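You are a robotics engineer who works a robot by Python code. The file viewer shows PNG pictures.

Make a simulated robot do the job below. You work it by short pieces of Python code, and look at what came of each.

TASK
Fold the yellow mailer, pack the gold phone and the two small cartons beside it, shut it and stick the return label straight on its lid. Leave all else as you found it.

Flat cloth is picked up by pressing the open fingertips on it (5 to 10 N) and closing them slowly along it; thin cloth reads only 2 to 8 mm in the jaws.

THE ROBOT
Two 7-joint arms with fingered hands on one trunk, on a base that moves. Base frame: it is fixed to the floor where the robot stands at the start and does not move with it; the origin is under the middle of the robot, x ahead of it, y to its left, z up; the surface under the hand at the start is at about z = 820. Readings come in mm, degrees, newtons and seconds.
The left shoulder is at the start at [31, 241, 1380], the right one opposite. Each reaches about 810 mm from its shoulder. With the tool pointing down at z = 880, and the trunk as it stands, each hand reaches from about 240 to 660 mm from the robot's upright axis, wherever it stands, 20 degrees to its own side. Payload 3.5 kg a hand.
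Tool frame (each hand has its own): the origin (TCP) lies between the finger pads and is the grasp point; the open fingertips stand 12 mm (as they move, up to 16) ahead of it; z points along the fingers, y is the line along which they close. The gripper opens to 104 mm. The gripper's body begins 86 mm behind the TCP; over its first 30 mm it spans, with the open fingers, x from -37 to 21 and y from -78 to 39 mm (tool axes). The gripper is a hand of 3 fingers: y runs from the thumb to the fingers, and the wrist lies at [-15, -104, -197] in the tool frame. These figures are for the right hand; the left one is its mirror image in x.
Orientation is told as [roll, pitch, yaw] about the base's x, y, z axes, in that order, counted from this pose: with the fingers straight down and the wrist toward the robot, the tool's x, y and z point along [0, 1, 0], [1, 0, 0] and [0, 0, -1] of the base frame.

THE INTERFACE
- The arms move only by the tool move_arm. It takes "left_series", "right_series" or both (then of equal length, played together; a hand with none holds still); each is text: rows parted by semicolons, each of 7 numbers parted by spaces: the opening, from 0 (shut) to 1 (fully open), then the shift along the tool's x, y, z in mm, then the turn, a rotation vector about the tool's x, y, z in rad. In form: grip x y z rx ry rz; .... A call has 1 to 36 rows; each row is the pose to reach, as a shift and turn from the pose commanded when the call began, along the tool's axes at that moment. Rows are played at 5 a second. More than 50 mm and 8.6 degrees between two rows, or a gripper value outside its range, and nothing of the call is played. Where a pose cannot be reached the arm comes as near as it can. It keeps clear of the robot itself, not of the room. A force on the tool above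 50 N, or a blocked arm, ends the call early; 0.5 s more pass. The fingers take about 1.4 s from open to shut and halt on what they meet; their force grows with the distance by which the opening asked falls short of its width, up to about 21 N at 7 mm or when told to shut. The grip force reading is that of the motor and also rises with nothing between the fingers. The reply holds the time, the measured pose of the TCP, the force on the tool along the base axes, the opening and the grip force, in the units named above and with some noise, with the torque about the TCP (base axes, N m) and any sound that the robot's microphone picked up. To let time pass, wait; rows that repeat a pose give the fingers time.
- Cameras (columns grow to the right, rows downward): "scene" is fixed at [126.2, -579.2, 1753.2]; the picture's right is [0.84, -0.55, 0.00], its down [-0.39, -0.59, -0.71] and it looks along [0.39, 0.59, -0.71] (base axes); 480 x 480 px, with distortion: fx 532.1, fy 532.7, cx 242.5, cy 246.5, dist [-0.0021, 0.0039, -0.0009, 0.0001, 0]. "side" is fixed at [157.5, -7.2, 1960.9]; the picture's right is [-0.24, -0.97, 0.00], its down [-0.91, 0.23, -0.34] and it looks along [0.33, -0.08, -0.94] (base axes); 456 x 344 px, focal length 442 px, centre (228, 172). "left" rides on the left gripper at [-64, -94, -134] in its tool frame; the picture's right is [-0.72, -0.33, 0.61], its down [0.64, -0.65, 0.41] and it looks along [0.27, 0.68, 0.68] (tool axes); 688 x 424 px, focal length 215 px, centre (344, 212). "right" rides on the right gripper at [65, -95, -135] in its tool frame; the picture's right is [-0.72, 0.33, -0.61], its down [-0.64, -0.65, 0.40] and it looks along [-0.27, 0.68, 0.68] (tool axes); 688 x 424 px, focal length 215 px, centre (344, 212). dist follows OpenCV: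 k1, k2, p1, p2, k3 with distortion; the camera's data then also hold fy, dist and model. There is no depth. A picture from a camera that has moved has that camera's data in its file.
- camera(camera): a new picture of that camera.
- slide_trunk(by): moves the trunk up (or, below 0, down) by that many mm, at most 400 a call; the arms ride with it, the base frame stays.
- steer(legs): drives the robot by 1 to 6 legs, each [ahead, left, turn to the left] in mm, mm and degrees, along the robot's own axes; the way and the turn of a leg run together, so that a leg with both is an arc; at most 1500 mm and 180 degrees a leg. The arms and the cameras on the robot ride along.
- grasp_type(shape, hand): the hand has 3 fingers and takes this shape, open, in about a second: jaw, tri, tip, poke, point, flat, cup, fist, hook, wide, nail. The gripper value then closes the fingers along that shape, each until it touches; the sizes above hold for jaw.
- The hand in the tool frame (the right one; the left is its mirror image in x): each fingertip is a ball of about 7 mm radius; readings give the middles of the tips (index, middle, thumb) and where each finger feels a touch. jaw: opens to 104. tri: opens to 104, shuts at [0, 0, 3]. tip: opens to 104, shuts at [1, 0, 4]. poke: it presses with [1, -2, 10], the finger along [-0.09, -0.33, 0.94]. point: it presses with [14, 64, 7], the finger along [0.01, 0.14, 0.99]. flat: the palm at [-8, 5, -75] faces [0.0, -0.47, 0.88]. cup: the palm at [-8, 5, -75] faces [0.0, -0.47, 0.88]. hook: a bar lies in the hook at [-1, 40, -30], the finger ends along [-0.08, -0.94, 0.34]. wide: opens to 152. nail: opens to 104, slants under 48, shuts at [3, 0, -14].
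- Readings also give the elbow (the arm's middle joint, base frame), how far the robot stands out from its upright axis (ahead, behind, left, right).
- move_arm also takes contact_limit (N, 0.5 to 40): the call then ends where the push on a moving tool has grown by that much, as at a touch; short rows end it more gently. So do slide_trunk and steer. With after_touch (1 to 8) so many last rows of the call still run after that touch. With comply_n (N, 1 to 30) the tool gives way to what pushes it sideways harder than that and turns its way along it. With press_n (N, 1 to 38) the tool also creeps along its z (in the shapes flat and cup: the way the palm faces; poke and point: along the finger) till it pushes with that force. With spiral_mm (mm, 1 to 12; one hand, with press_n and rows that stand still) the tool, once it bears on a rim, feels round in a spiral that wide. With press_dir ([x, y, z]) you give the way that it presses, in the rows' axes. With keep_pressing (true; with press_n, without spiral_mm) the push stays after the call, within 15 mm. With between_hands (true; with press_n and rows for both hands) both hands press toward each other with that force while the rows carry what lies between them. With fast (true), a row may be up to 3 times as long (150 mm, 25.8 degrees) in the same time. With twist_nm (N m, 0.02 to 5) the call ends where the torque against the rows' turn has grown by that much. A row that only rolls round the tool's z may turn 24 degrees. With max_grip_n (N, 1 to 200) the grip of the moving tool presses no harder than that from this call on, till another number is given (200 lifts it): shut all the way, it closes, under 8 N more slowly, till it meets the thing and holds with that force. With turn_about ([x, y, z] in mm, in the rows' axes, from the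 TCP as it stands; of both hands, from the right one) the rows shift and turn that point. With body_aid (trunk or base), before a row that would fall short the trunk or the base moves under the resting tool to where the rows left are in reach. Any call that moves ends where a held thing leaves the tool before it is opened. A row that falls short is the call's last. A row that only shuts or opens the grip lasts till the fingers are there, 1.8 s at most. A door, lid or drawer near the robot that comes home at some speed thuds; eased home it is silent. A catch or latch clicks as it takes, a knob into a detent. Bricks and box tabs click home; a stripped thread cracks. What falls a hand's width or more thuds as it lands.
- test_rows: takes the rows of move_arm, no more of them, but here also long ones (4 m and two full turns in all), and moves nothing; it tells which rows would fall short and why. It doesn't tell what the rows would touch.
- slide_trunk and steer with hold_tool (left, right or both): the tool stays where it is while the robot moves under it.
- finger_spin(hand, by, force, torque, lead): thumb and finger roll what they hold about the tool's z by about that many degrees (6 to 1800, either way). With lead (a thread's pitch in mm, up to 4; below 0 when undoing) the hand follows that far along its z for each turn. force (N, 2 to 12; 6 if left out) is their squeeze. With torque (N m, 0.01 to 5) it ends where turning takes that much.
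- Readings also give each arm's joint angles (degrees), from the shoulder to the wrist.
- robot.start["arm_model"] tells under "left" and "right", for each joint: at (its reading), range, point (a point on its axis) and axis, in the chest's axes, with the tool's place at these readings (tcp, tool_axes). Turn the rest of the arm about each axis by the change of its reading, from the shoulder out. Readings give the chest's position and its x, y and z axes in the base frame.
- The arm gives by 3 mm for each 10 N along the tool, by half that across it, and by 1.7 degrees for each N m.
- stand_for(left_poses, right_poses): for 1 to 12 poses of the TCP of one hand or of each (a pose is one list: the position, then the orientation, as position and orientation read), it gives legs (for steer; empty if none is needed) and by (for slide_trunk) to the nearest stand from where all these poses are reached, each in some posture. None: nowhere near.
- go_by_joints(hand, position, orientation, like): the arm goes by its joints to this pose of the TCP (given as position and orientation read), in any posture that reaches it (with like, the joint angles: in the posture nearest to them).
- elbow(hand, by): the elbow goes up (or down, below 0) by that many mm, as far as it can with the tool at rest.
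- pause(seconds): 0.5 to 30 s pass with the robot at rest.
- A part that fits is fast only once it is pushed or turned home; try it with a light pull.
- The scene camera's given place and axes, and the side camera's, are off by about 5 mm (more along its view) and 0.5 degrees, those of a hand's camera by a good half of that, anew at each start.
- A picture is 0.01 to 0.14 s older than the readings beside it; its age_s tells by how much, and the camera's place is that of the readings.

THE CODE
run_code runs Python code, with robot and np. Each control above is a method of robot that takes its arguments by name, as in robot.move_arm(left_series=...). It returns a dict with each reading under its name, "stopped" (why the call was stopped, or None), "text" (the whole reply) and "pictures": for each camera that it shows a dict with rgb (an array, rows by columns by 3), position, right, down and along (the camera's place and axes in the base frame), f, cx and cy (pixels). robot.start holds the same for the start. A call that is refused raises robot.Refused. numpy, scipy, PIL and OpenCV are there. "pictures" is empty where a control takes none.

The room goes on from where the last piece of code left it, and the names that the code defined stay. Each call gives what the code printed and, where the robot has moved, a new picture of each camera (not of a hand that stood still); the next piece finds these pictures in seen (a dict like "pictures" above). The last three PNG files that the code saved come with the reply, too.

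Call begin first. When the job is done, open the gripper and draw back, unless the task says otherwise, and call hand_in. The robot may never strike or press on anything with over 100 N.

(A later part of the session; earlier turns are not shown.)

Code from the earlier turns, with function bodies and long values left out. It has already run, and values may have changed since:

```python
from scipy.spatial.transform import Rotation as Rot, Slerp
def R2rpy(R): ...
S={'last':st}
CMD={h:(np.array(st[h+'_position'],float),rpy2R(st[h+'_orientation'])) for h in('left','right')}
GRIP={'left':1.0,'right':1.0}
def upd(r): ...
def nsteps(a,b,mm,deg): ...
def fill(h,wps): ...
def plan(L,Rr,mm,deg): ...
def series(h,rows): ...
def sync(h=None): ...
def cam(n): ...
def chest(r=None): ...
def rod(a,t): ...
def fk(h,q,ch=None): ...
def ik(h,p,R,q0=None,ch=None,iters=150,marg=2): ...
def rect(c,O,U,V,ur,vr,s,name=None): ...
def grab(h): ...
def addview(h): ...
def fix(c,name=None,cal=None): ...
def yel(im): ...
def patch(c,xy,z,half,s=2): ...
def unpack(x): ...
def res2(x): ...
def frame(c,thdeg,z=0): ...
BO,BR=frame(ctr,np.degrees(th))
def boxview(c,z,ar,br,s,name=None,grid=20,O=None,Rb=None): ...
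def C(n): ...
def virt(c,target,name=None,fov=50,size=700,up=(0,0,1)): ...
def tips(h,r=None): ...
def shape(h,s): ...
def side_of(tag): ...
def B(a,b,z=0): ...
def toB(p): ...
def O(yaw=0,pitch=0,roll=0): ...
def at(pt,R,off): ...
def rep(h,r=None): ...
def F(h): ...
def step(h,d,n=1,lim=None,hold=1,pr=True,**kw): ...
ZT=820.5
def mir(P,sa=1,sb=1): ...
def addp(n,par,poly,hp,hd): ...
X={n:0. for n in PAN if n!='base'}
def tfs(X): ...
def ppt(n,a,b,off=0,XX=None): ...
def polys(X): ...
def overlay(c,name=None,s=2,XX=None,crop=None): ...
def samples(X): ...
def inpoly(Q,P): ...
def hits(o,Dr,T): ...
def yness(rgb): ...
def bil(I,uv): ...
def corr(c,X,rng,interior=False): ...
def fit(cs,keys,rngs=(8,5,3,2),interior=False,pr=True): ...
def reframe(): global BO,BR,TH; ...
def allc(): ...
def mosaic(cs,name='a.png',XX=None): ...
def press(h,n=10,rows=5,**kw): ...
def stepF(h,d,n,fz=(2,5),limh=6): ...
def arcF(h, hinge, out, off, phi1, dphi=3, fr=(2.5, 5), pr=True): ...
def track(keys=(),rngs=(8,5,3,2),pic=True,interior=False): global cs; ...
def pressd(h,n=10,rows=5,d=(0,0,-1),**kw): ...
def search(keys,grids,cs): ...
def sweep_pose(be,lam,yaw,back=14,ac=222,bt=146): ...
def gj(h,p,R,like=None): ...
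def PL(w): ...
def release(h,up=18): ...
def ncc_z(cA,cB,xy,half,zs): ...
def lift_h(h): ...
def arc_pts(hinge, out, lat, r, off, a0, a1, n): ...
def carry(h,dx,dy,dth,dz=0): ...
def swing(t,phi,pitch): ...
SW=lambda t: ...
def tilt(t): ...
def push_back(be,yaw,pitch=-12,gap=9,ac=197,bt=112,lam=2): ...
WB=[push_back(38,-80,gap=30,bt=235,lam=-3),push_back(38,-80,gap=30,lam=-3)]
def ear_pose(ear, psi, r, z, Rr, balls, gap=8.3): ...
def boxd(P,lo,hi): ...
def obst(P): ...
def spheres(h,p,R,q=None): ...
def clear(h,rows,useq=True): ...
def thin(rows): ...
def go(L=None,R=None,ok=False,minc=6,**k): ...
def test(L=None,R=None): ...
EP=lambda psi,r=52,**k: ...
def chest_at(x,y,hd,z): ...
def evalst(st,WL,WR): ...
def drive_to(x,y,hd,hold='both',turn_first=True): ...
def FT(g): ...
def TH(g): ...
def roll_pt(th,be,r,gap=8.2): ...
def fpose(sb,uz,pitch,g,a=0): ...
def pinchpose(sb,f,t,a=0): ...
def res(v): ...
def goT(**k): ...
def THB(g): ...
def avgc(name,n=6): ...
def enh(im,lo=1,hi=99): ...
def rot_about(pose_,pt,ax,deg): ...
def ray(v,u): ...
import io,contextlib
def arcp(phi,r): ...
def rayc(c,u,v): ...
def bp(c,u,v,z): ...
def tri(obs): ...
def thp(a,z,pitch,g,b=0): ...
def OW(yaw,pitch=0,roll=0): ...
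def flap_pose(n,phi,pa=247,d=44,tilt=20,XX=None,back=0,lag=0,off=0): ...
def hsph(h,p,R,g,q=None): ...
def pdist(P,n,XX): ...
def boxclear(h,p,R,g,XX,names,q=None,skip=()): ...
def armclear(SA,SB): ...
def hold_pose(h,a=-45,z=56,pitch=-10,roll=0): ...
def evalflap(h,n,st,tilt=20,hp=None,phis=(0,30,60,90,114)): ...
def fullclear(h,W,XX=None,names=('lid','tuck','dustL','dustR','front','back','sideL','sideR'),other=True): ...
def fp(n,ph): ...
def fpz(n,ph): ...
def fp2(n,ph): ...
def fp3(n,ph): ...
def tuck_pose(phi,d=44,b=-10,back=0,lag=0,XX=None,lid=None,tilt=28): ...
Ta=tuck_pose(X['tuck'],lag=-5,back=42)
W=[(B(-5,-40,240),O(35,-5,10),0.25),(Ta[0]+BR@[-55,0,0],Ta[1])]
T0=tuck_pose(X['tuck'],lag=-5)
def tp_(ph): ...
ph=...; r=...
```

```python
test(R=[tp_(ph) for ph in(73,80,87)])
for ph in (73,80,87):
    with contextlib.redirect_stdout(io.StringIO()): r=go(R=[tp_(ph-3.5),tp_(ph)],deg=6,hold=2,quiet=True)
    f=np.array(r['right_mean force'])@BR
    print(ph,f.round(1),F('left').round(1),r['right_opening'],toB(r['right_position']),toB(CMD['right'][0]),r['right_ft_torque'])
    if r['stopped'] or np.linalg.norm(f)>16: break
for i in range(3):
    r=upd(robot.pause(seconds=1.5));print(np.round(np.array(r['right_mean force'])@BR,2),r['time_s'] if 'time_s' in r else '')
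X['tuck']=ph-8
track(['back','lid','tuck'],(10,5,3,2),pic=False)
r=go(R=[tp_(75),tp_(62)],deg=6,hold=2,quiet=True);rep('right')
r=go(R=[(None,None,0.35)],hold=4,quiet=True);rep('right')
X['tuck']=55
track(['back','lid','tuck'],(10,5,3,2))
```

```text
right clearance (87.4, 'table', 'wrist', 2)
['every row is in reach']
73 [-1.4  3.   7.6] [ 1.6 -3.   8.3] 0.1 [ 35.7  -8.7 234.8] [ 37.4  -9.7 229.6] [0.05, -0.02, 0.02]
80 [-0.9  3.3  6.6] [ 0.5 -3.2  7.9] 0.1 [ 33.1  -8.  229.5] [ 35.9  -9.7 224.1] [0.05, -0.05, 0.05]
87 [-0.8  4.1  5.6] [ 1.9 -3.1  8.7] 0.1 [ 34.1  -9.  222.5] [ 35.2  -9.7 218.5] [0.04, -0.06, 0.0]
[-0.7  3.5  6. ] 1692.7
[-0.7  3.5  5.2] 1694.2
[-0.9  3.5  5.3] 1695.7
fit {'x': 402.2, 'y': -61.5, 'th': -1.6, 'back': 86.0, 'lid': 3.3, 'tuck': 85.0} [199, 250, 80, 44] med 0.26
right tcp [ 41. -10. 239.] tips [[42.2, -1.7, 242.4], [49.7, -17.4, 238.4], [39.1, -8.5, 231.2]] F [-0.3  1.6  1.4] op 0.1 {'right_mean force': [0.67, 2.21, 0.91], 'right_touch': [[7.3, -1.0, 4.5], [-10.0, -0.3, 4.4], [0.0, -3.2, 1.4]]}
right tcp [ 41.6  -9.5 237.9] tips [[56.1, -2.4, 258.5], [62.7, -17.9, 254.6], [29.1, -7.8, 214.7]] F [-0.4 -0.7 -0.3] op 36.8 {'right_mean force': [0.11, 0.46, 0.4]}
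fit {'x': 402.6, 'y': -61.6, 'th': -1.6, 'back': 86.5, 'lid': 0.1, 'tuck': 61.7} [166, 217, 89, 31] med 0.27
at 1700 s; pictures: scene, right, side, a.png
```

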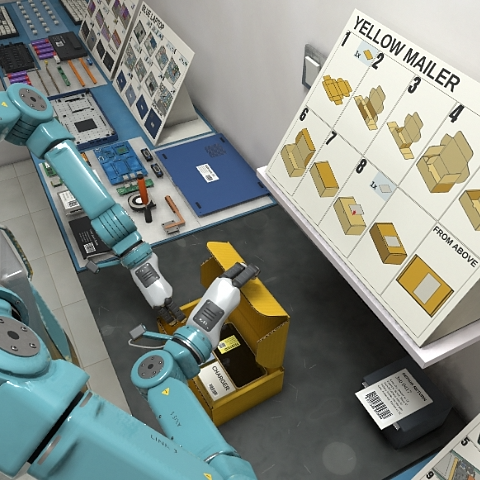

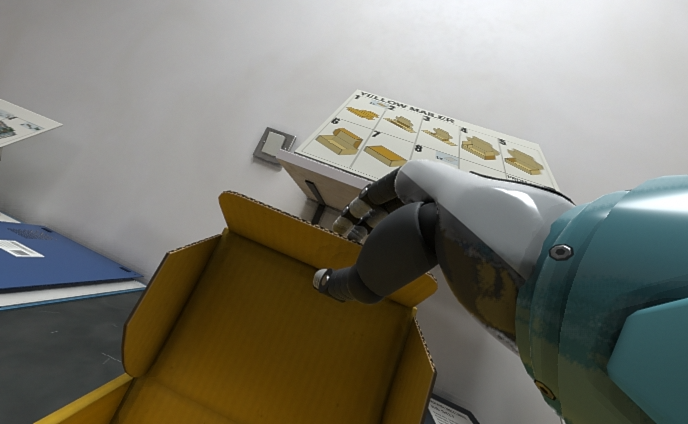

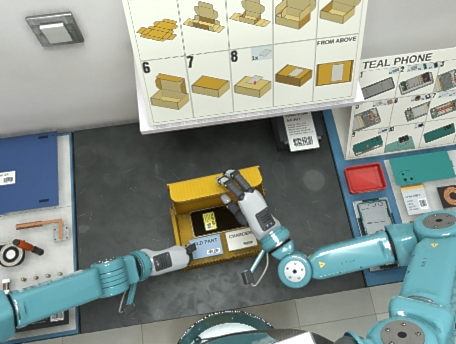

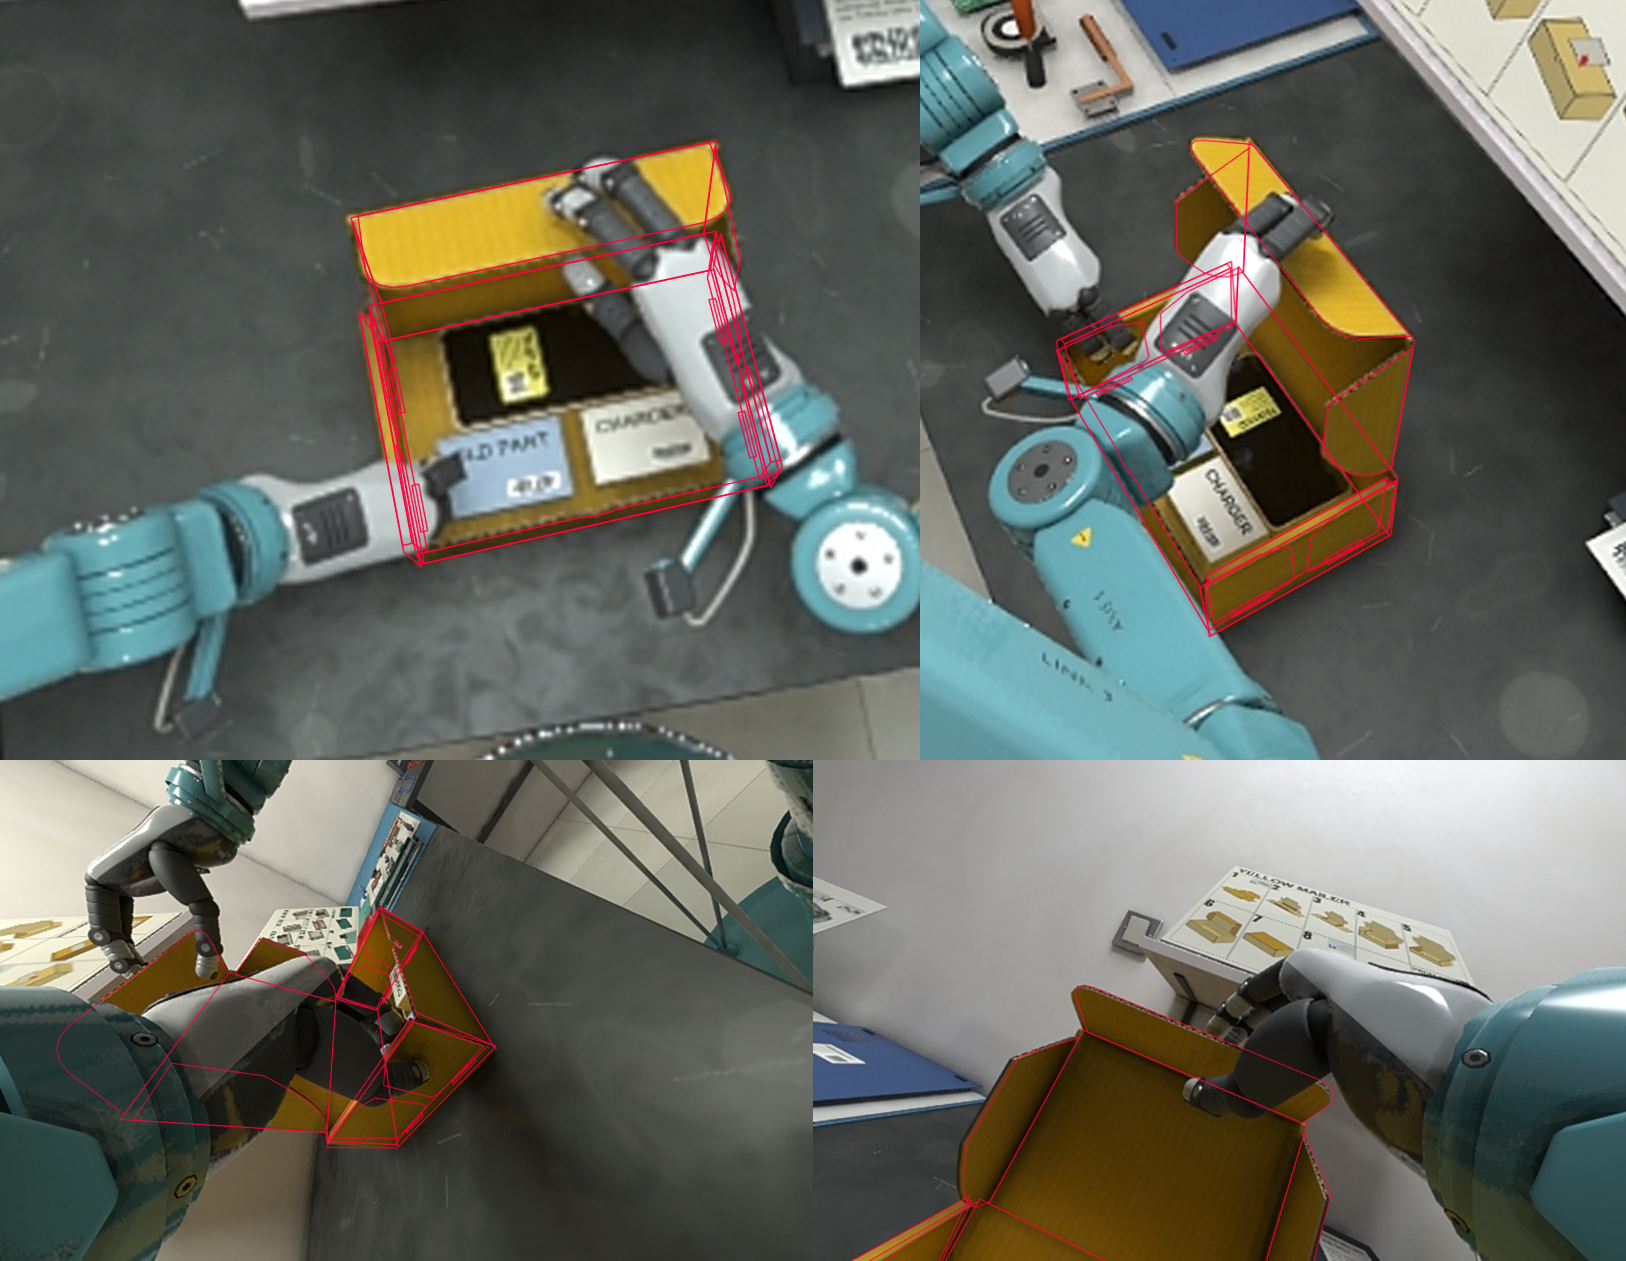

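```python
XF=dict(X)
Tb=tuck_pose(61.7,lag=4,back=42)
r=go(R=[Tb],mm=10,quiet=True)
sync('left')
r=go(L=[(CMD['left'][0]+[0,0,2],)],hold=1,quiet=True)
r=go(L=[(None,None,0.3)],hold=3,quiet=True)
r=go(L=[(CMD['left'][0]+BR@[-6,4,45],),(B(-40,190,125),O(-80,-10,5),0.85)],mm=14,quiet=True)
track(['front','back','lid','tuck','dustL','dustR','sideL','sideR'],(5,3,2));reframe()
x0,y0,h0=S['last']['robot x, y, heading'];z0=chest()[0][2]
```

```text
!! left off by 4.4 mm 0.5 deg [-0.7 -1.5 -4.1]
fit {'x': 401.8, 'y': -61.4, 'th': -2.0, 'front': 86.5, 'back': 85.3, 'lid': 1.6, 'tuck': 61.7, 'dustL': 91.8, 'dustR': 91.4, 'sideL': 86.5, 'sideR': 86.8} [202, 228, 109, 43] med 0.2
at 1707 s; pictures: scene, right, left, side, a.png
```

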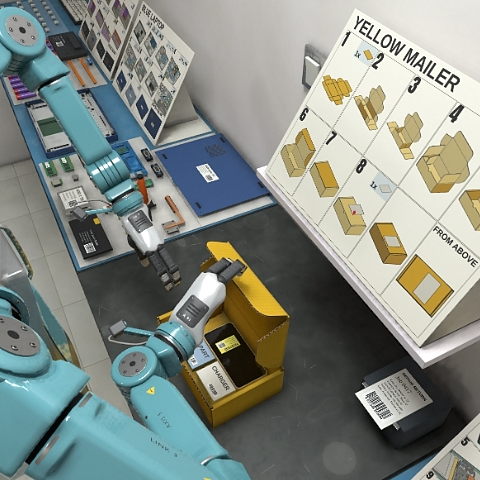

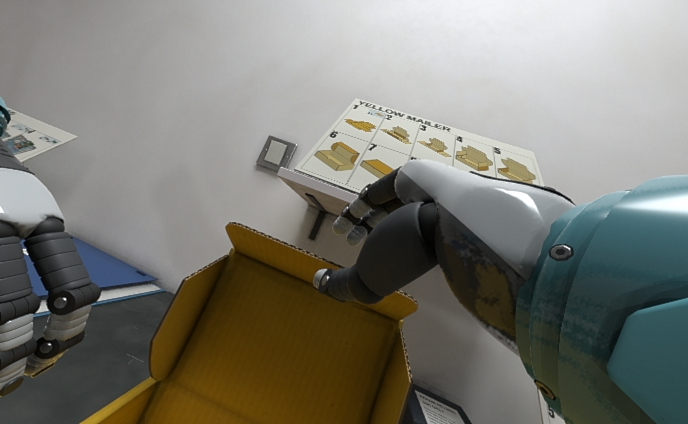

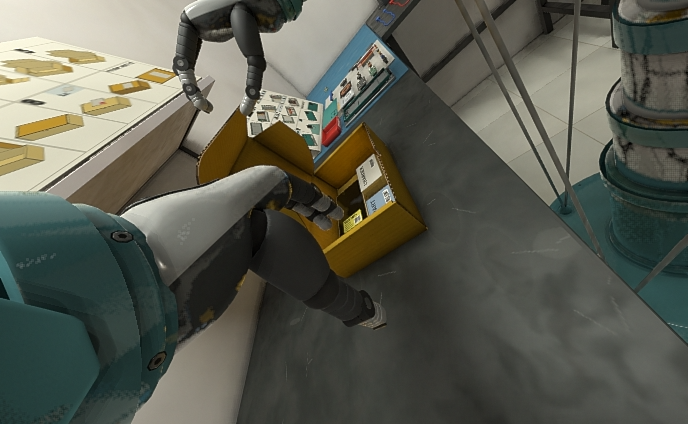

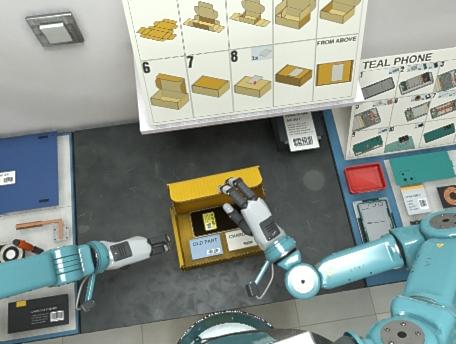

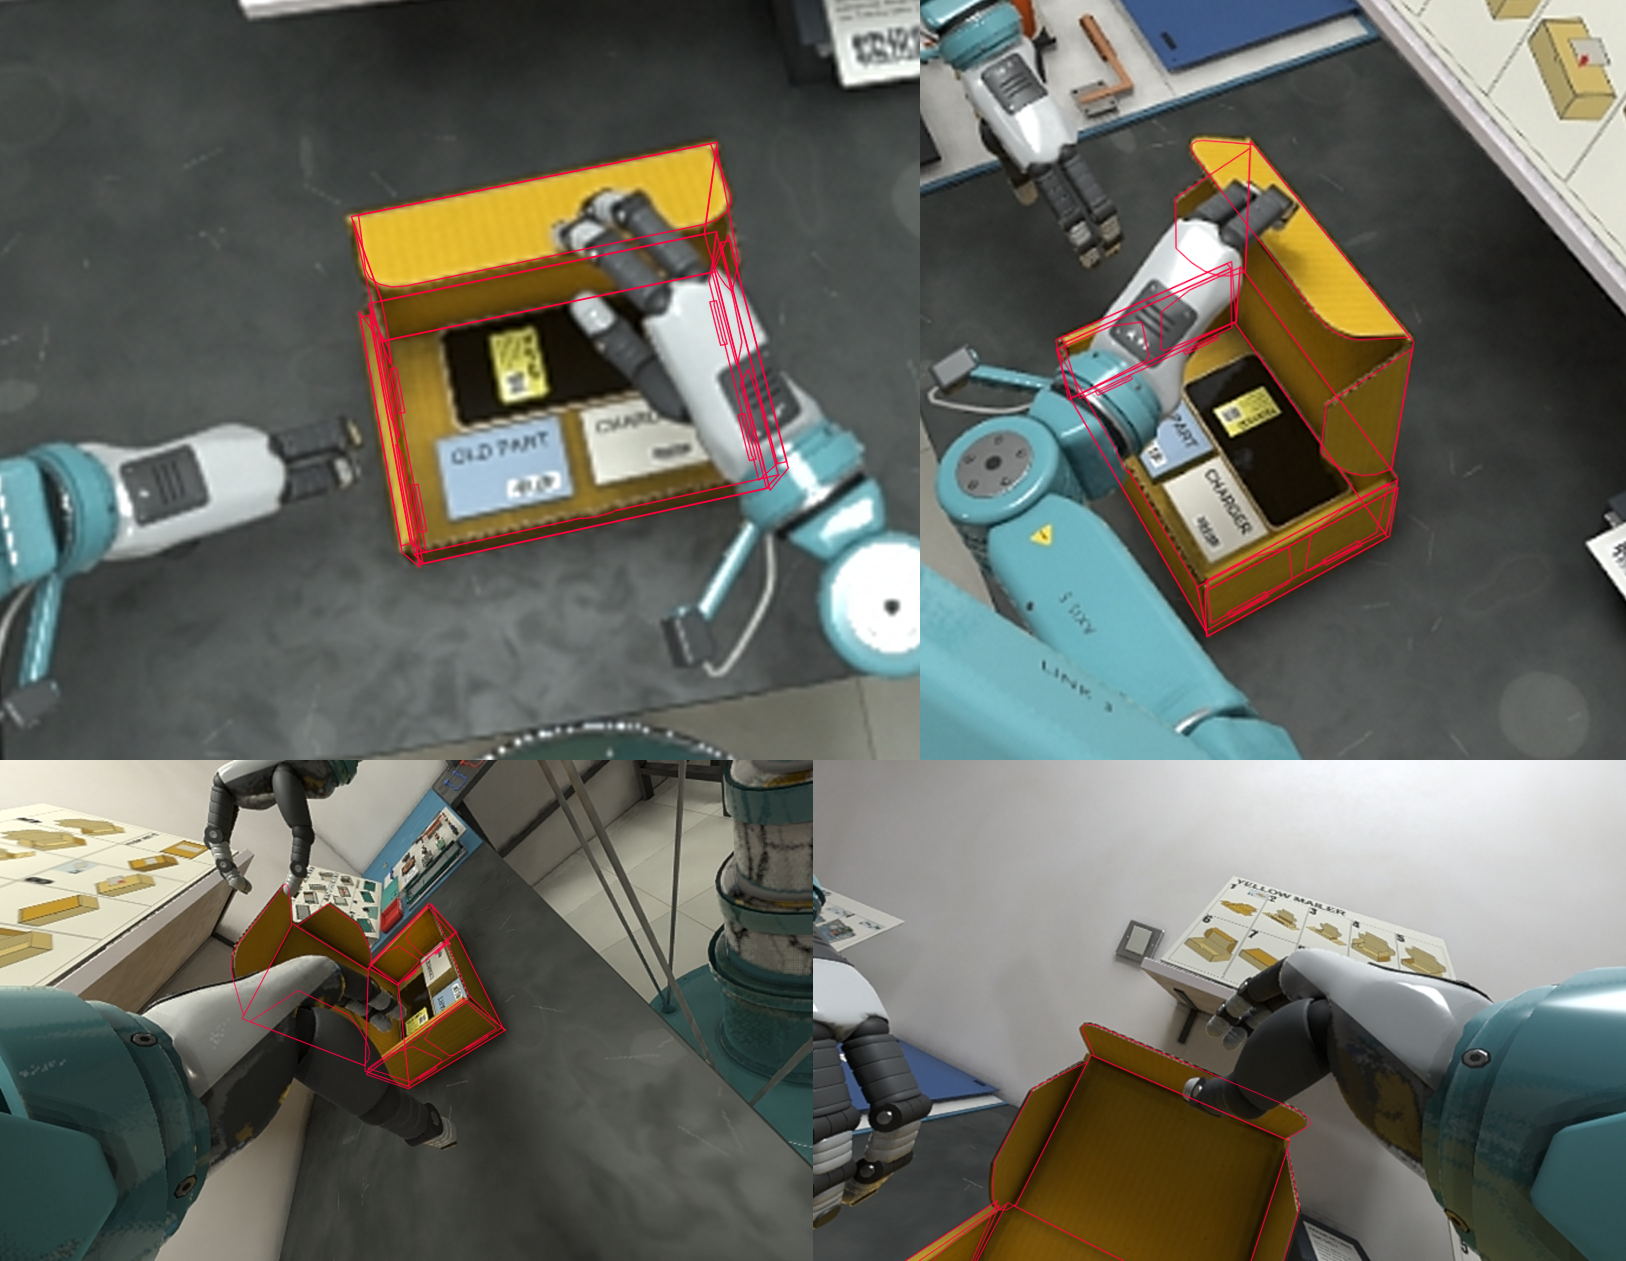

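```python
XF=dict(X)
def XS(al,phi,XX=None):
    XX=dict(XX or XF);XX['lid']=180-al-XX['back'];XX['tuck']=phi;return XX
TILT=15
def Rc(pitch,tilt=None): return O(0,pitch)@Rot.from_euler('y',TILT if tilt is None else tilt,degrees=True).as_matrix()
print(toB(BO+[0,0,ZT]+Rc(0)@[-15,-104,-197]))
def MID(g): return np.array([-11,7+52*g,4.])
def cpose(al,phi,d,pitch,g,gap=0,b=0):
    XX=XS(al,phi);T=ppt('tuck',288.3+d,b,-8.2-gap,XX);R=Rc(pitch);return (T-R@THB(g),R,g)
def fgap(w,al):
    Rl,tl=tfs(XS(al,90))['lid'];q=(w[0]+w[1]@MID(w[2])-tl)@Rl;return round(288.3-q[0],1),round(-q[2]-8.2,1)
SCH=[(93,62,50,-12,0.5),(82,68,49,-12,0.5),(70,73,47.5,-12,0.5),(58,74,46,-12,0.5),(46,77,44.5,-12,0.5),(38,84,43,-15,0.5),(33,90,42,-19,0.5),(29,95,41,-24,0.5),(25,95,41,-27,0.5),(21,95,40,-30,0.5)]
for st in [(x0,y0,0,z0),(x0-60,y0,0,z0)]:
    ch=chest_at(*st);q=None;print(st)
    for s in SCH:
        w=cpose(*s);q,e,ea,pts=ik('right',w[0],w[1],q,ch);XX=XS(s[0],s[1])
        print(s[:2],np.round(q),round(e),'wrist',pts[5].round(),'fing e,gap',fgap(w,s[0]),'tip',toB(ppt('tuck',354.3,0,0,XX))[[0,2]],'thumb',toB(w[0]+w[1]@THB(w[2]))[[0,2]],boxclear('right',*w,XX,['tuck'],skip=('thumb0.00',)))
print(toB(ppt('front',-145.3,0)),toB(ppt('lid',145.3,0)))
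```

```text
[-104.   -65.5  186.4]
(5.3, 4.6, 0, np.float64(1318.8))
(93, 62) [ 70.  38. -81. 124.  24. -78.  92.] 0 wrist [ 340. -125. 1238.] fing e,gap (np.float64(-43.9), np.float64(17.3)) tip [ 31.  248.6] thumb [ 48.9 247.3] {'tuck': (10, 'thumb0.25')}
(82, 68) [ 67.  39. -84. 130.  19. -82.  96.] 0 wrist [ 306. -124. 1224.] fing e,gap (np.float64(-26.3), np.float64(16.6)) tip [ -3.9 229.3] thumb [ 14.6 233.2] {'tuck': (15, 'thumb0.25')}
(70, 73) [ 63.  39. -87. 134.  12. -85.  99.] 0 wrist [ 275. -123. 1203.] fing e,gap (np.float64(-8.2), np.float64(14.5)) tip [-34.7 202.7] thumb [-16.7 211.8] {'tuck': (16, 'fing0.00')}
(58, 74) [ 59.  39. -91. 136.   6. -87. 102.] 0 wrist [ 249. -122. 1179.] fing e,gap (np.float64(6.4), np.float64(11.3)) tip [-59.1 174.8] thumb [-42.2 188.2] {'tuck': (12, 'fing0.00')}
(46, 77) [ 55.  38. -94. 135.  -2. -86. 104.] 0 wrist [ 230. -122. 1149.] fing e,gap (np.float64(21.1), np.float64(4.8)) tip [-75.8 140.6] thumb [-61.6 158.7] {'tuck': (15, 'fing0.00')}
(38, 84) [ 52.  38. -98. 133. -11. -85. 106.] 0 wrist [ 214. -121. 1119.] fing e,gap (np.float64(31.1), np.float64(0.8)) tip [-78.5 112.3] thumb [-68.4 134.6] {'tuck': (20, 'thumb0.25')}
(33, 90) [  49.   37. -101.  130.  -19.  -85.  108.] 0 wrist [ 202. -121. 1095.] fing e,gap (np.float64(36.4), np.float64(-0.0)) tip [-75.8  94.3] thumb [-69.6 118.9] {'tuck': (19, 'thumb0.25')}
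(29, 95) [  46.   37. -104.  128.  -29.  -85.  110.] 0 wrist [ 189. -120. 1072.] fing e,gap (np.float64(39.2), np.float64(1.2)) tip [-71.8  80.8] thumb [-69.2 107. ] {'tuck': (18, 'thumb0.25')}
(25, 95) [  45.   36. -106.  125.  -34.  -85.  112.] 0 wrist [ 180. -120. 1053.] fing e,gap (np.float64(40.0), np.float64(0.4)) tip [-72.1  70.2] thumb [-71.3  96.5] {'tuck': (18, 'thumb0.25')}
(21, 95) [  43.   35. -107.  122.  -40.  -86.  113.] 0 wrist [ 172. -120. 1036.] fing e,gap (np.float64(40.8), np.float64(0.6)) tip [-71.6  59.6] thumb [-72.3  86.8] {'tuck': (17, 'thumb0.25')}
(-54.7, 4.6, 0, np.float64(1318.8))
(93, 62) [ 76.  35. -84. 110.  28. -68.  89.] 0 wrist [ 340. -126. 1238.] fing e,gap (np.float64(-43.9), np.float64(17.3)) tip [ 31.  248.6] thumb [ 48.9 247.3] {'tuck': (10, 'thumb0.25')}
(82, 68) [ 73.  37. -85. 117.  24. -72.  93.] 0 wrist [ 306. -124. 1224.] fing e,gap (np.float64(-26.3), np.float64(16.6)) tip [ -3.9 229.3] thumb [ 14.6 233.2] {'tuck': (15, 'thumb0.25')}
(70, 73) [ 69.  37. -88. 122.  18. -75.  97.] 0 wrist [ 275. -123. 1203.] fing e,gap (np.float64(-8.2), np.float64(14.5)) tip [-34.7 202.7] thumb [-16.7 211.8] {'tuck': (16, 'fing0.00')}
(58, 74) [ 65.  38. -90. 125.  12. -77. 100.] 0 wrist [ 249. -122. 1179.] fing e,gap (np.float64(6.4), np.float64(11.3)) tip [-59.1 174.8] thumb [-42.2 188.2] {'tuck': (12, 'fing0.00')}
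(46, 77) [ 61.  38. -93. 125.   6. -77. 102.] 0 wrist [ 230. -122. 1149.] fing e,gap (np.float64(21.1), np.float64(4.8)) tip [-75.8 140.6] thumb [-61.6 158.7] {'tuck': (15, 'fing0.00')}
(38, 84) [ 57.  37. -96. 124.  -3. -76. 105.] 0 wrist [ 214. -121. 1119.] fing e,gap (np.float64(31.1), np.float64(0.8)) tip [-78.5 112.3] thumb [-68.4 134.6] {'tuck': (20, 'thumb0.25')}
(33, 90) [ 54.  37. -98. 122. -12. -76. 107.] 0 wrist [ 202. -121. 1095.] fing e,gap (np.float64(36.4), np.float64(-0.0)) tip [-75.8  94.3] thumb [-69.6 118.9] {'tuck': (19, 'thumb0.25')}
(29, 95) [  52.   36. -100.  120.  -21.  -77.  110.] 0 wrist [ 189. -120. 1072.] fing e,gap (np.float64(39.2), np.float64(1.2)) tip [-71.8  80.8] thumb [-69.2 107. ] {'tuck': (18, 'thumb0.25')}
(25, 95) [  50.   35. -101.  118.  -27.  -77.  112.] 0 wrist [ 180. -120. 1053.] fing e,gap (np.float64(40.0), np.float64(0.4)) tip [-72.1  70.2] thumb [-71.3  96.5] {'tuck': (18, 'thumb0.25')}
(21, 95) [  48.   35. -103.  116.  -33.  -77.  114.] 0 wrist [ 172. -120. 1036.] fing e,gap (np.float64(40.8), np.float64(0.6)) tip [-71.6  59.6] thumb [-72.3  86.8] {'tuck': (17, 'thumb0.25')}
[-78.6   0.   71.9] [80.1 -0.  71.8]
at 1707 s; pictures: none, as the robot has not moved
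```

```python
def backstop(gap=1.0,g=0.85,bi=-12,zi=56,pitch=-18,roll=-10,XX=None):
    XX=XX or XF;Rb_,tb_=tfs(XX)['back'];IDX=np.array([-6,7+52*g,3.])
    best=None
    for yaw in np.arange(-100,-78,0.25):
        R=O(yaw,pitch,roll);I=ppt('back',74.3+zi-1,bi,-8.2-gap,XX);p=I-R@IDX
        q=(p+R@THB(g)-tb_)@Rb_;e=abs(-q[2]-8.2-gap-0.5)
        if best is None or e<best[0]: best=(e,yaw,p,R)
    return best[2],best[3],g
BS_=backstop();print(toB(BS_[0]),R2rpy(BS_[1]),'thumb',toB(BS_[0]+BS_[1]@THB(0.85)),'wrist',toB(BS_[0]+BS_[1]@[15,-104,-197]))
for al in(93,80,70): print(al,boxclear('left',*BS_,XS(al,70),['lid','dustL','back','sideL'],skip=('thumb0.00','fing0.00')))
for st in [(x0-40,y0,-8,z0),(x0-50,y0,-12,z0)]:
    ch=chest_at(*st);q,e,ea,pts=ik('left',BS_[0],BS_[1],None,ch);print(st,np.round(q),round(e),pts[3].round())
    Sh=hsph('left',*BS_)+[(pts[3]+(pts[5]-pts[3])*t,48,'fore') for t in np.linspace(0,0.85,7)];P=np.array([s[0] for s in Sh]);rad=np.array([s[1] for s in Sh])
    print({k:round(float((v-rad).min())) for k,v in obst(P).items()})
    q=None
    for s in SCH[::3]:
        w=cpose(*s);q,e,ea,pts=ik('right',w[0],w[1],q,ch);print('  ',s[:2],np.round(q),round(e),armclear(hsph('right',*w),Sh))
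```

```text
[90.3 37.6 41.1] [-10.  -18.  -87.2] thumb [85.8 86.3 22.6] wrist [126.  199.2 191. ]
93 {'lid': (-7, 'palm'), 'dustL': (-4, 'thumb0.85'), 'back': (-1, 'thumb0.45'), 'sideL': (8, 'thumb0.65')}
80 {'lid': (-2, 'thumb0.65'), 'dustL': (-2, 'thumb0.65'), 'back': (-1, 'thumb0.45'), 'sideL': (8, 'thumb0.65')}
70 {'lid': (-1, 'thumb0.65'), 'dustL': (-1, 'thumb0.65'), 'back': (-1, 'thumb0.45'), 'sideL': (8, 'thumb0.65')}
(-34.7, 4.6, -8, np.float64(1318.8)) [  73.    4. -144.   27.   27.   56.   70.] 11 [ 312.  204. 1190.]
{'driver': 214, 'shelf': 95, 'board': 949, 'teal': 365, 'printer': 192, 'wall': 195}
   (93, 62) [ 76.  26. -84. 106.  29. -67.  86.] 0 (107, 'fing0.00', 'palm')
   (58, 74) [ 66.  30. -91. 122.  13. -76.  96.] 0 (86, 'fing0.00', 'palm')
   (33, 90) [ 55.  30. -99. 120. -11. -74. 104.] 0 (87, 'fing0.00', 'palm')
   (21, 95) [  48.   29. -103.  114.  -33.  -73.  110.] 0 (94, 'fing0.00', 'fing0.50')
(-44.7, 4.6, -12, np.float64(1318.8)) [  64.    3. -139.    7.   22.   66.   75.] 2 [ 293.  175. 1153.]
{'driver': 216, 'shelf': 95, 'board': 949, 'teal': 365, 'printer': 192, 'wall': 195}
   (93, 62) [ 77.  19. -85.  99.  31. -64.  83.] 0 (107, 'fing0.00', 'palm')
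   (58, 74) [ 67.  25. -91. 116.  15. -72.  94.] 0 (86, 'fing0.00', 'palm')
   (33, 90) [ 57.  26. -98. 115.  -8. -70. 101.] 0 (87, 'fing0.00', 'palm')
   (21, 95) [  49.   25. -102.  110.  -31.  -69.  109.] 0 (94, 'fing0.00', 'fing0.50')
at 1707 s; pictures: none, as the robot has not moved
```

```python
r=go(R=[(B(-10,-10,290),Rc(-20),0.5)],mm=15,quiet=True)
r=drive_to(x0-25,y0,-14,hold='both');sync()
BS_=backstop(pitch=-13,roll=-14,zi=54);print(toB(BS_[0]),R2rpy(BS_[1]),'thumb',toB(BS_[0]+BS_[1]@THB(0.85)))
WB=[(B(40,215,110),O(-85,-12,-5),0.85),(BS_[0]+BR@[28,130,30],BS_[1]),(BS_[0]+BR@[24,0,3],),BS_]
test(L=WB);fullclear('left',WB[:-1],XS(70,73))
q=ik('left',BS_[0],BS_[1])[0];print(q.round())
WC=[cpose(93,62,50,-12,0.5,gap=15)]+[cpose(*s) for s in SCH]
test(R=WC+[(B(-85,0,62),Rc(-28),0.9)])
```

```text
t 1707.7 stopped None
  right [407.4, -73.8, 1092.1] [23.1, -42.8, -0.6] F [0.6, 0.3, -0.2] op 43.6 gf 0.1
  >> ['right hand out of reach, approached as far as the arm can: row 3 (row 3: joint 4 at its end (1 is at the shoulder); short by 7.0 mm and 6.0 degrees)']
Traceback (most recent call last):
  File "code203", line 2, in <module>
    r=go(R=[(B(-10,-10,290),Rc(-20),0.5)],mm=15,quiet=True)
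  File "code71", line 48, in go
    if r['short'] and not ok: raise RuntimeError('fell short')
                              ^^^^^^^^^^^^^^^^^^^^^^^^^^^^^^^^
RuntimeError: fell short
at 1708 s; pictures: scene, right, side
```

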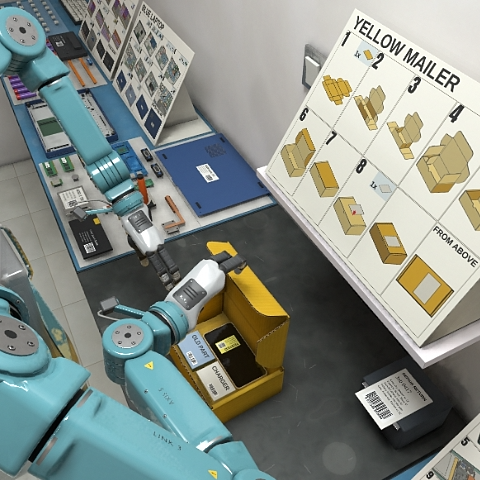

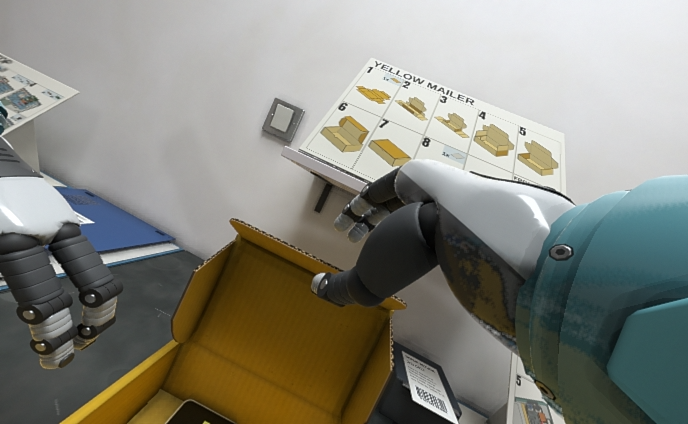

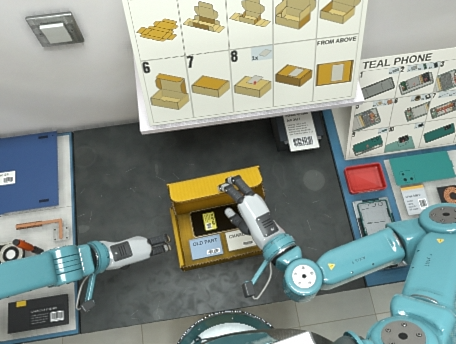

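```python
r=drive_to(x0-25,y0,-14,hold='both');sync()
BS_=backstop(pitch=-13,roll=-14,zi=54);print(toB(BS_[0]),R2rpy(BS_[1]),'thumb',toB(BS_[0]+BS_[1]@THB(0.85)))
WB=[(B(40,215,110),O(-85,-12,-5),0.85),(BS_[0]+BR@[28,130,30],BS_[1]),(BS_[0]+BR@[24,0,3],),BS_]
test(L=WB);fullclear('left',WB[:-1],XS(70,73))
q=ik('left',BS_[0],BS_[1])[0];print(q.round())
WC=[(B(10,-8,288),Rc(-22),0.5),cpose(93,62,50,-12,0.5,gap=15)]
fullclear('right',WC)
test(R=WC+[cpose(*s) for s in SCH]+[(B(-85,0,62),Rc(-28),0.9)])
```

```text
None [-22.8, 7.0, -13.9] [0.0, 0.2, 1319.7] []
left [98.7, 65.4, -142.2, 120.2, 53.4, -2.3, 4.2] [279.5, 454.4, 1309.6]
right [57.4, 34.5, -91.6, 127.1, -28.1, -61.5, 102.3] [133.8, -433.5, 1162.8]
[90.6 38.6 43. ] [-14.  -13.  -87.7] thumb [86.3 88.7 28.9]
left clearance (64.2, 'shelf', 'fore', 8)
['left hand would fall short: row 3 (row 3: the arm is stretched; short by 22.0 mm and 0.0 degrees; another posture of the arm reaches the last pose; with body_aid the robot looks for a place from which the rows are in reach)']
left 29 {'lid': (25, 'fing0.00', 22), 'dustL': (26, 'fing0.00', 13), 'back': (23, 'fing0.00', 14), 'sideL': (21, 'fing0.00', 13), 'tab': (25, 'thumb0.00', 28)}
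[  76.   11. -145.   36.   24.   53.   74.]
right 12 {'tuck': (7, 'thumb0.00', 9), 'shelf': (27, 'fing0.50', 11)}
right clearance (31.5, 'board', 'palm', 4)
['every row is in reach']
at 1712 s; pictures: scene, side
```

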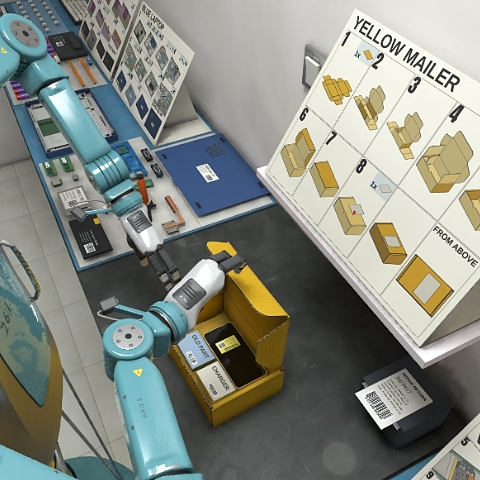

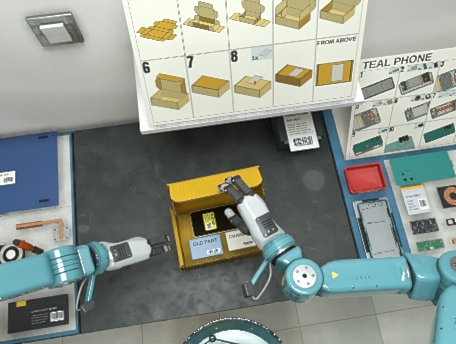

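```python
r=go(L=[(B(10,215,120),O(-85,-12,-5),0.85)],quiet=True)
r=drive_to(x0-20,y0,-20,hold='both');sync()
r=upd(robot.slide_trunk(by=-30,hold_tool='both'));sync();print(r['chest position'])
r=upd(robot.elbow(hand='left',by=-60));sync();print(r['left_joint angles'],r['left_elbow'])
test(L=WB);fullclear('left',WB[:-1],XS(70,73))
q=ik('left',BS_[0],BS_[1])[0];print(q.round())
fullclear('right',WC)
test(R=WC+[cpose(*s) for s in SCH]+[(B(-85,0,62),Rc(-28),0.9)])
```

```text
None [-11.8, 1.9, -19.7] [6.7, -3.8, 1320.5] []
left [27.7, 75.0, -55.1, 103.4, 123.3, -40.2, -74.0] [257.7, 464.7, 1234.8]
right [58.3, 28.7, -92.4, 123.7, -26.5, -58.0, 100.7] [117.9, -427.5, 1158.7]
[11.1, -4.6, 1291.6]
[0.8, 66.9, -14.3, 108.6, 107.4, -54.7, -61.3] [225.0, 466.5, 1160.0]
left clearance (72.4, 'shelf', 'wrist', 7)
['every row is in reach']
left 24 {'lid': (25, 'fing0.00', 17), 'dustL': (26, 'fing0.00', 8), 'back': (23, 'fing0.00', 9), 'sideL': (21, 'fing0.00', 8), 'tab': (25, 'thumb0.00', 23)}
[ 39.  28. -38.  65.  92. -66. -61.]
right 12 {'tuck': (7, 'thumb0.00', 9), 'shelf': (27, 'fing0.50', 11)}
right clearance (31.5, 'board', 'palm', 4)
['every row is in reach']
at 1720 s; pictures: scene, left, side
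```

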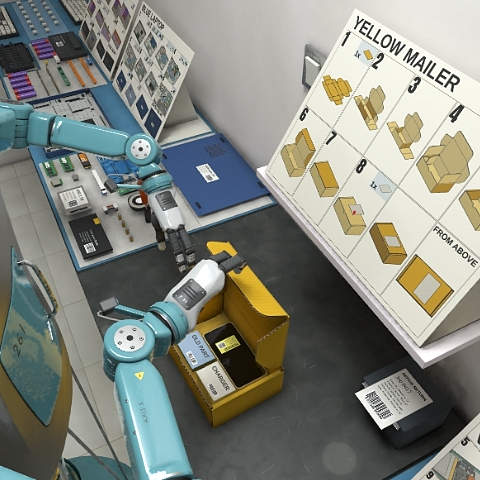

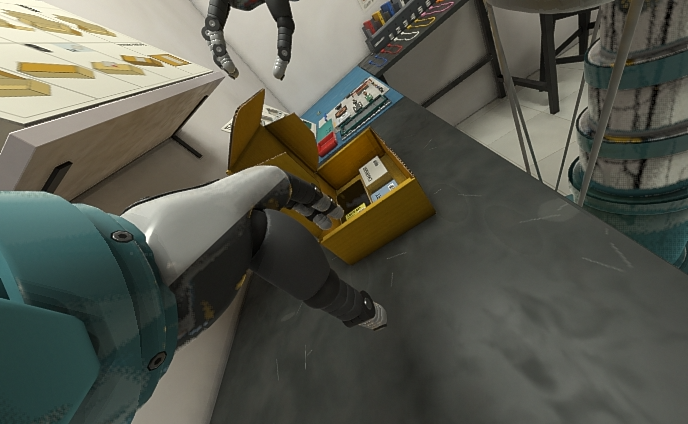

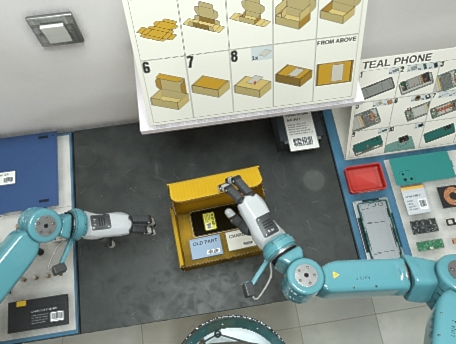

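```python
r=go(R=WC,mm=14,quiet=True)
r=go(R=[cpose(93,62,50,-12,0.5,gap=2)],mm=5,hold=1,quiet=True);rep('right')
def sched(al):
    A=np.array(SCH);return tuple(np.interp(-al,-A[:,0],A[:,i]) for i in range(5))
for al in(88,82,76,70,65):
    with contextlib.redirect_stdout(io.StringIO()): r=go(R=[cpose(*sched(al+2.7)),cpose(*sched(al))],mm=10,hold=2,quiet=True)
    f=np.array(r['right_mean force'])@BR;print(al,f.round(1),toB(r['right_position'])-toB(CMD['right'][0]),r.get('right_touch'))
    if r['stopped'] or np.linalg.norm(f)>7: break
X.update(XS(al,sched(al)[1]))
track(['back','lid','tuck','dustL','dustR'],(10,6,3,2))
```

```text
right tcp [ 83.4  -0.1 259.2] tips [[116.3, 7.4, 263.8], [117.5, -10.2, 260.2], [50.7, -0.5, 249.2]] F [ 0.4  0.4 -0.2] op 50.6 {}
88 [ 0.3 -0.4  1.3] [ 0.5 -0.6 -0. ] [None, None, [-6.0, -35.7, 10.4]]
82 [ 0.2 -0.6  1.1] [ 0.3 -1.6  1.7] [None, None, [-4.8, -37.3, 11.3]]
76 [-0.1  0.2  2.6] [-0.5 -0.   1.6] [None, None, [-6.4, -36.6, 11.9]]
70 [-0.3 -0.9  3. ] [-1.8 -0.   0.6] [None, None, [-6.8, -37.3, 11.2]]
65 [-0.7 -0.9  2.6] [-0.8  0.9  1.8] [None, None, [-5.7, -36.0, 10.8]]
fit {'x': 399.7, 'y': -61.8, 'th': -1.8, 'back': 87.7, 'lid': 27.7, 'tuck': 79.9, 'dustL': 93.2, 'dustR': 98.4} [148, 125, 151, 126] med 0.27
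at 1729 s; pictures: scene, right, side, a.png
```

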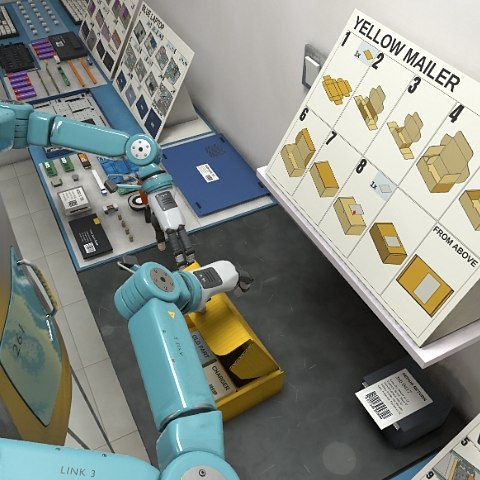

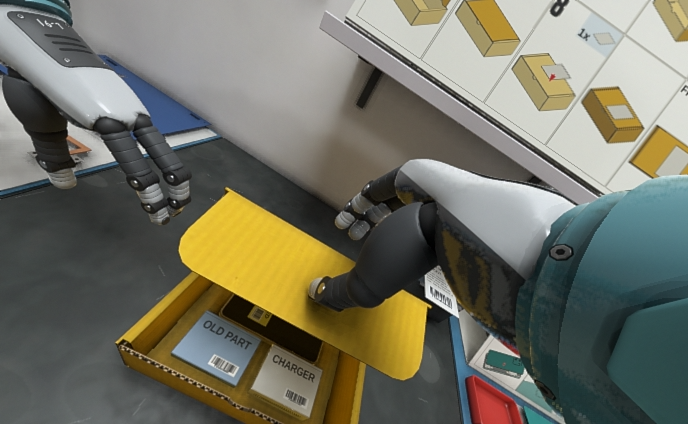

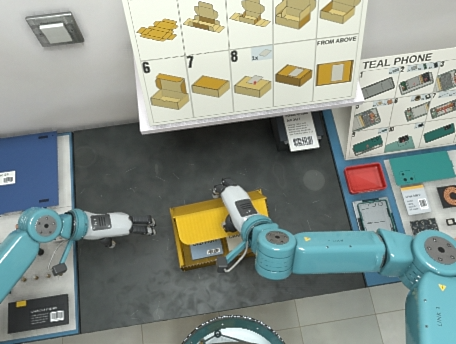

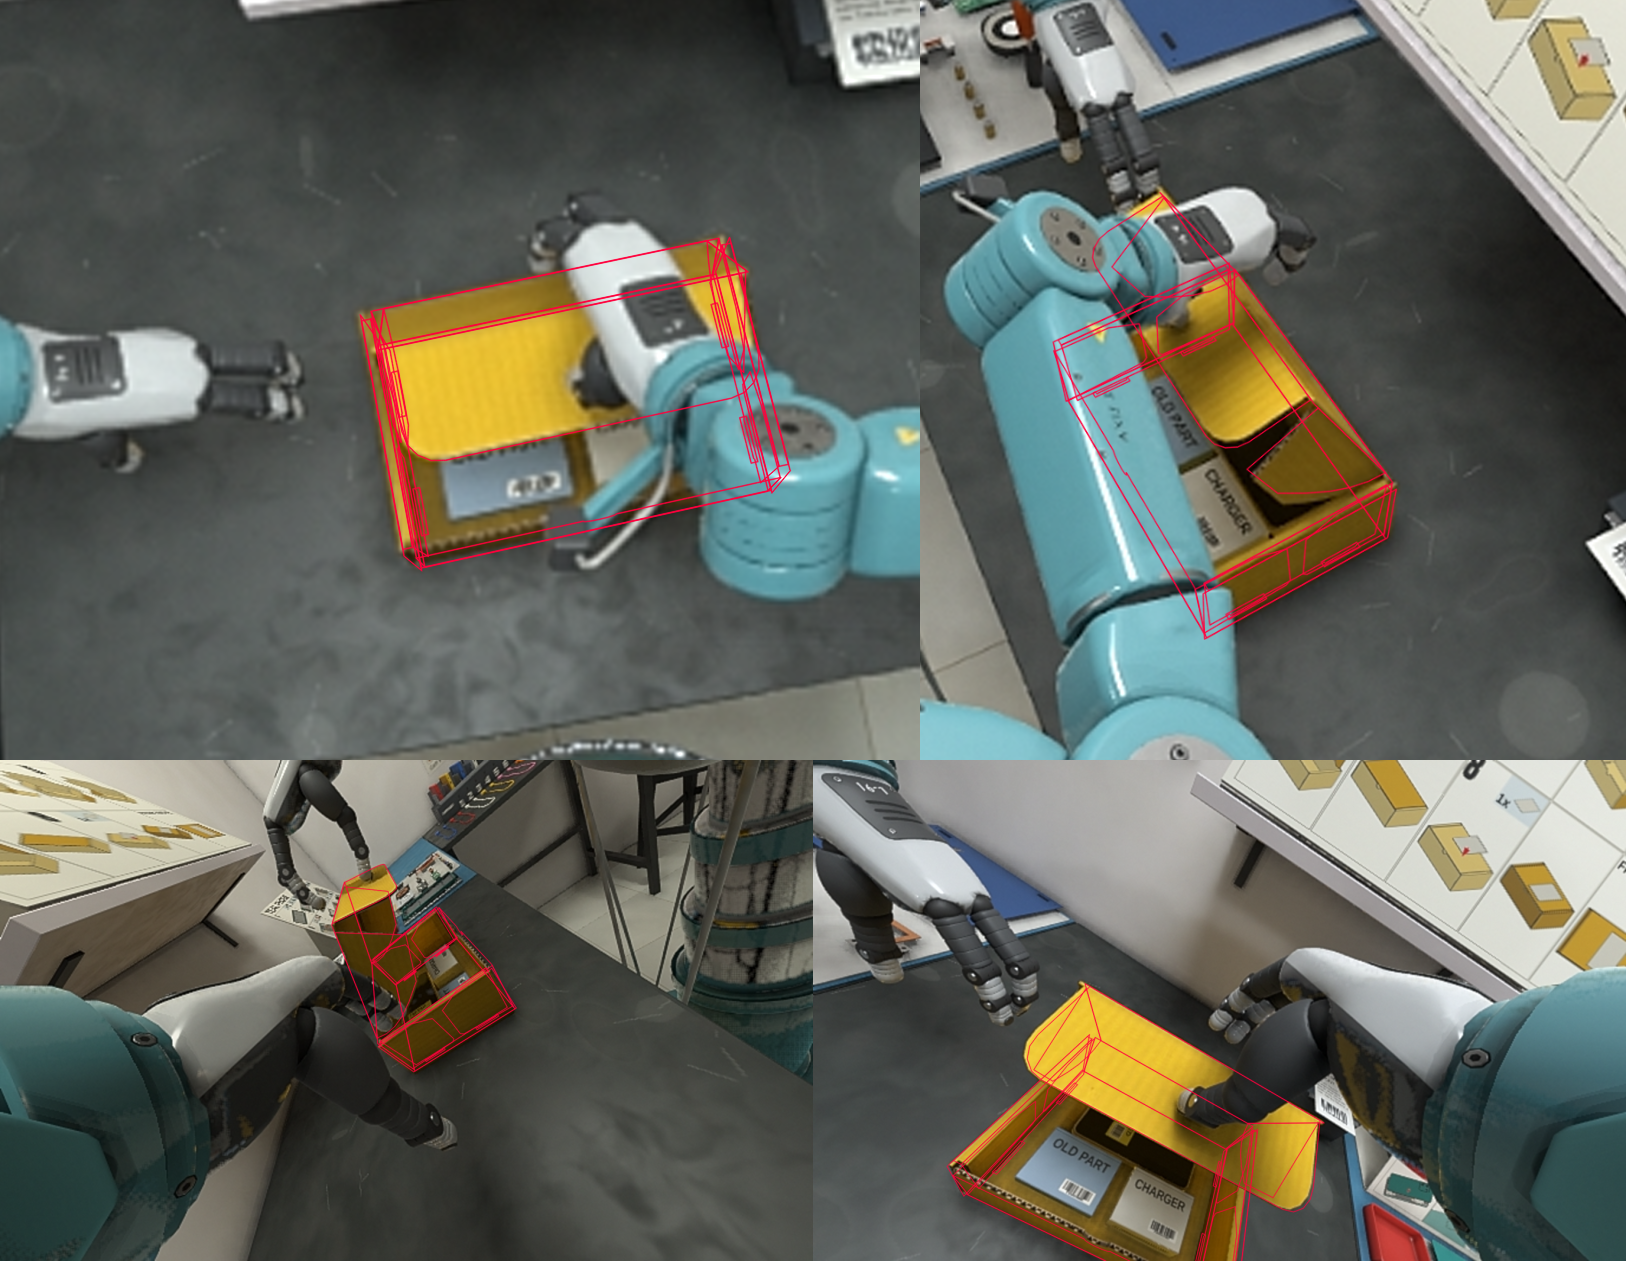

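```python
X['dustR']=92;reframe();XF=dict(X)
def thumb_on_tuck():
    Rt,tt=tfs(X)['tuck'];p,R=CMD['right'];qc=(p+R@THB(GRIP['right'])-tt)@Rt;qm=(tips('right')[2]-tt)@Rt
    print('thumb cmd d,off',round(qc[0]-288.3,1),round(-qc[2],1),' meas',round(qm[0]-288.3,1),round(-qm[2],1),'alpha',round(180-X['back']-X['lid'],1),'phi',round(X['tuck'],1),'tip',toB(ppt('tuck',354.3,0))[[0,2]],'wall',toB(ppt('front',-145.3,0))[[0,2]])
thumb_on_tuck()
BS_=backstop(pitch=-13,roll=-14,zi=54,gap=2)
WB=[(B(50,215,110),O(-85,-12,-5),0.85),(BS_[0]+BR@[28,130,30],BS_[1]),(BS_[0]+BR@[20,0,3],)]
fullclear('left',WB);test(L=WB+[BS_])
r=go(L=WB,mm=18,quiet=True)
r=go(L=[BS_],mm=3,hold=1,contact_limit=1.5);rep('left');print(r['left_joint angles'])
```

```text
thumb cmd d,off 39.9 12.4  meas 39.9 14.1 alpha 64.7 phi 79.9 tip [-47.7 183.8] wall [-78.6  71.9]
left 24 {'lid': (24, 'fing0.00', 20), 'dustL': (26, 'thumb0.45', 23), 'back': (22, 'fing0.00', 22), 'sideL': (23, 'fing0.00', 8), 'tab': (25, 'thumb0.00', 23)}
left clearance (72.3, 'shelf', 'wrist', 7)
['every row is in reach']
t 1734.7 stopped None
  left [490.9, -27.0, 865.0] [-14.0, -13.1, -88.1] F [-0.4, -0.8, 0.7] op 90.4 gf 0.0
left tcp [90.1 37.8 44.5] tips [[85.9, -12.7, 54.3], [102.8, -12.8, 49.5], [86.3, 88.1, 28.6]] F [-0.4 -0.8  0.7] op 90.4 {}
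[38.6, 27.9, -38.0, 65.8, 91.9, -66.5, -61.3]
at 1735 s; pictures: scene, left, side
```

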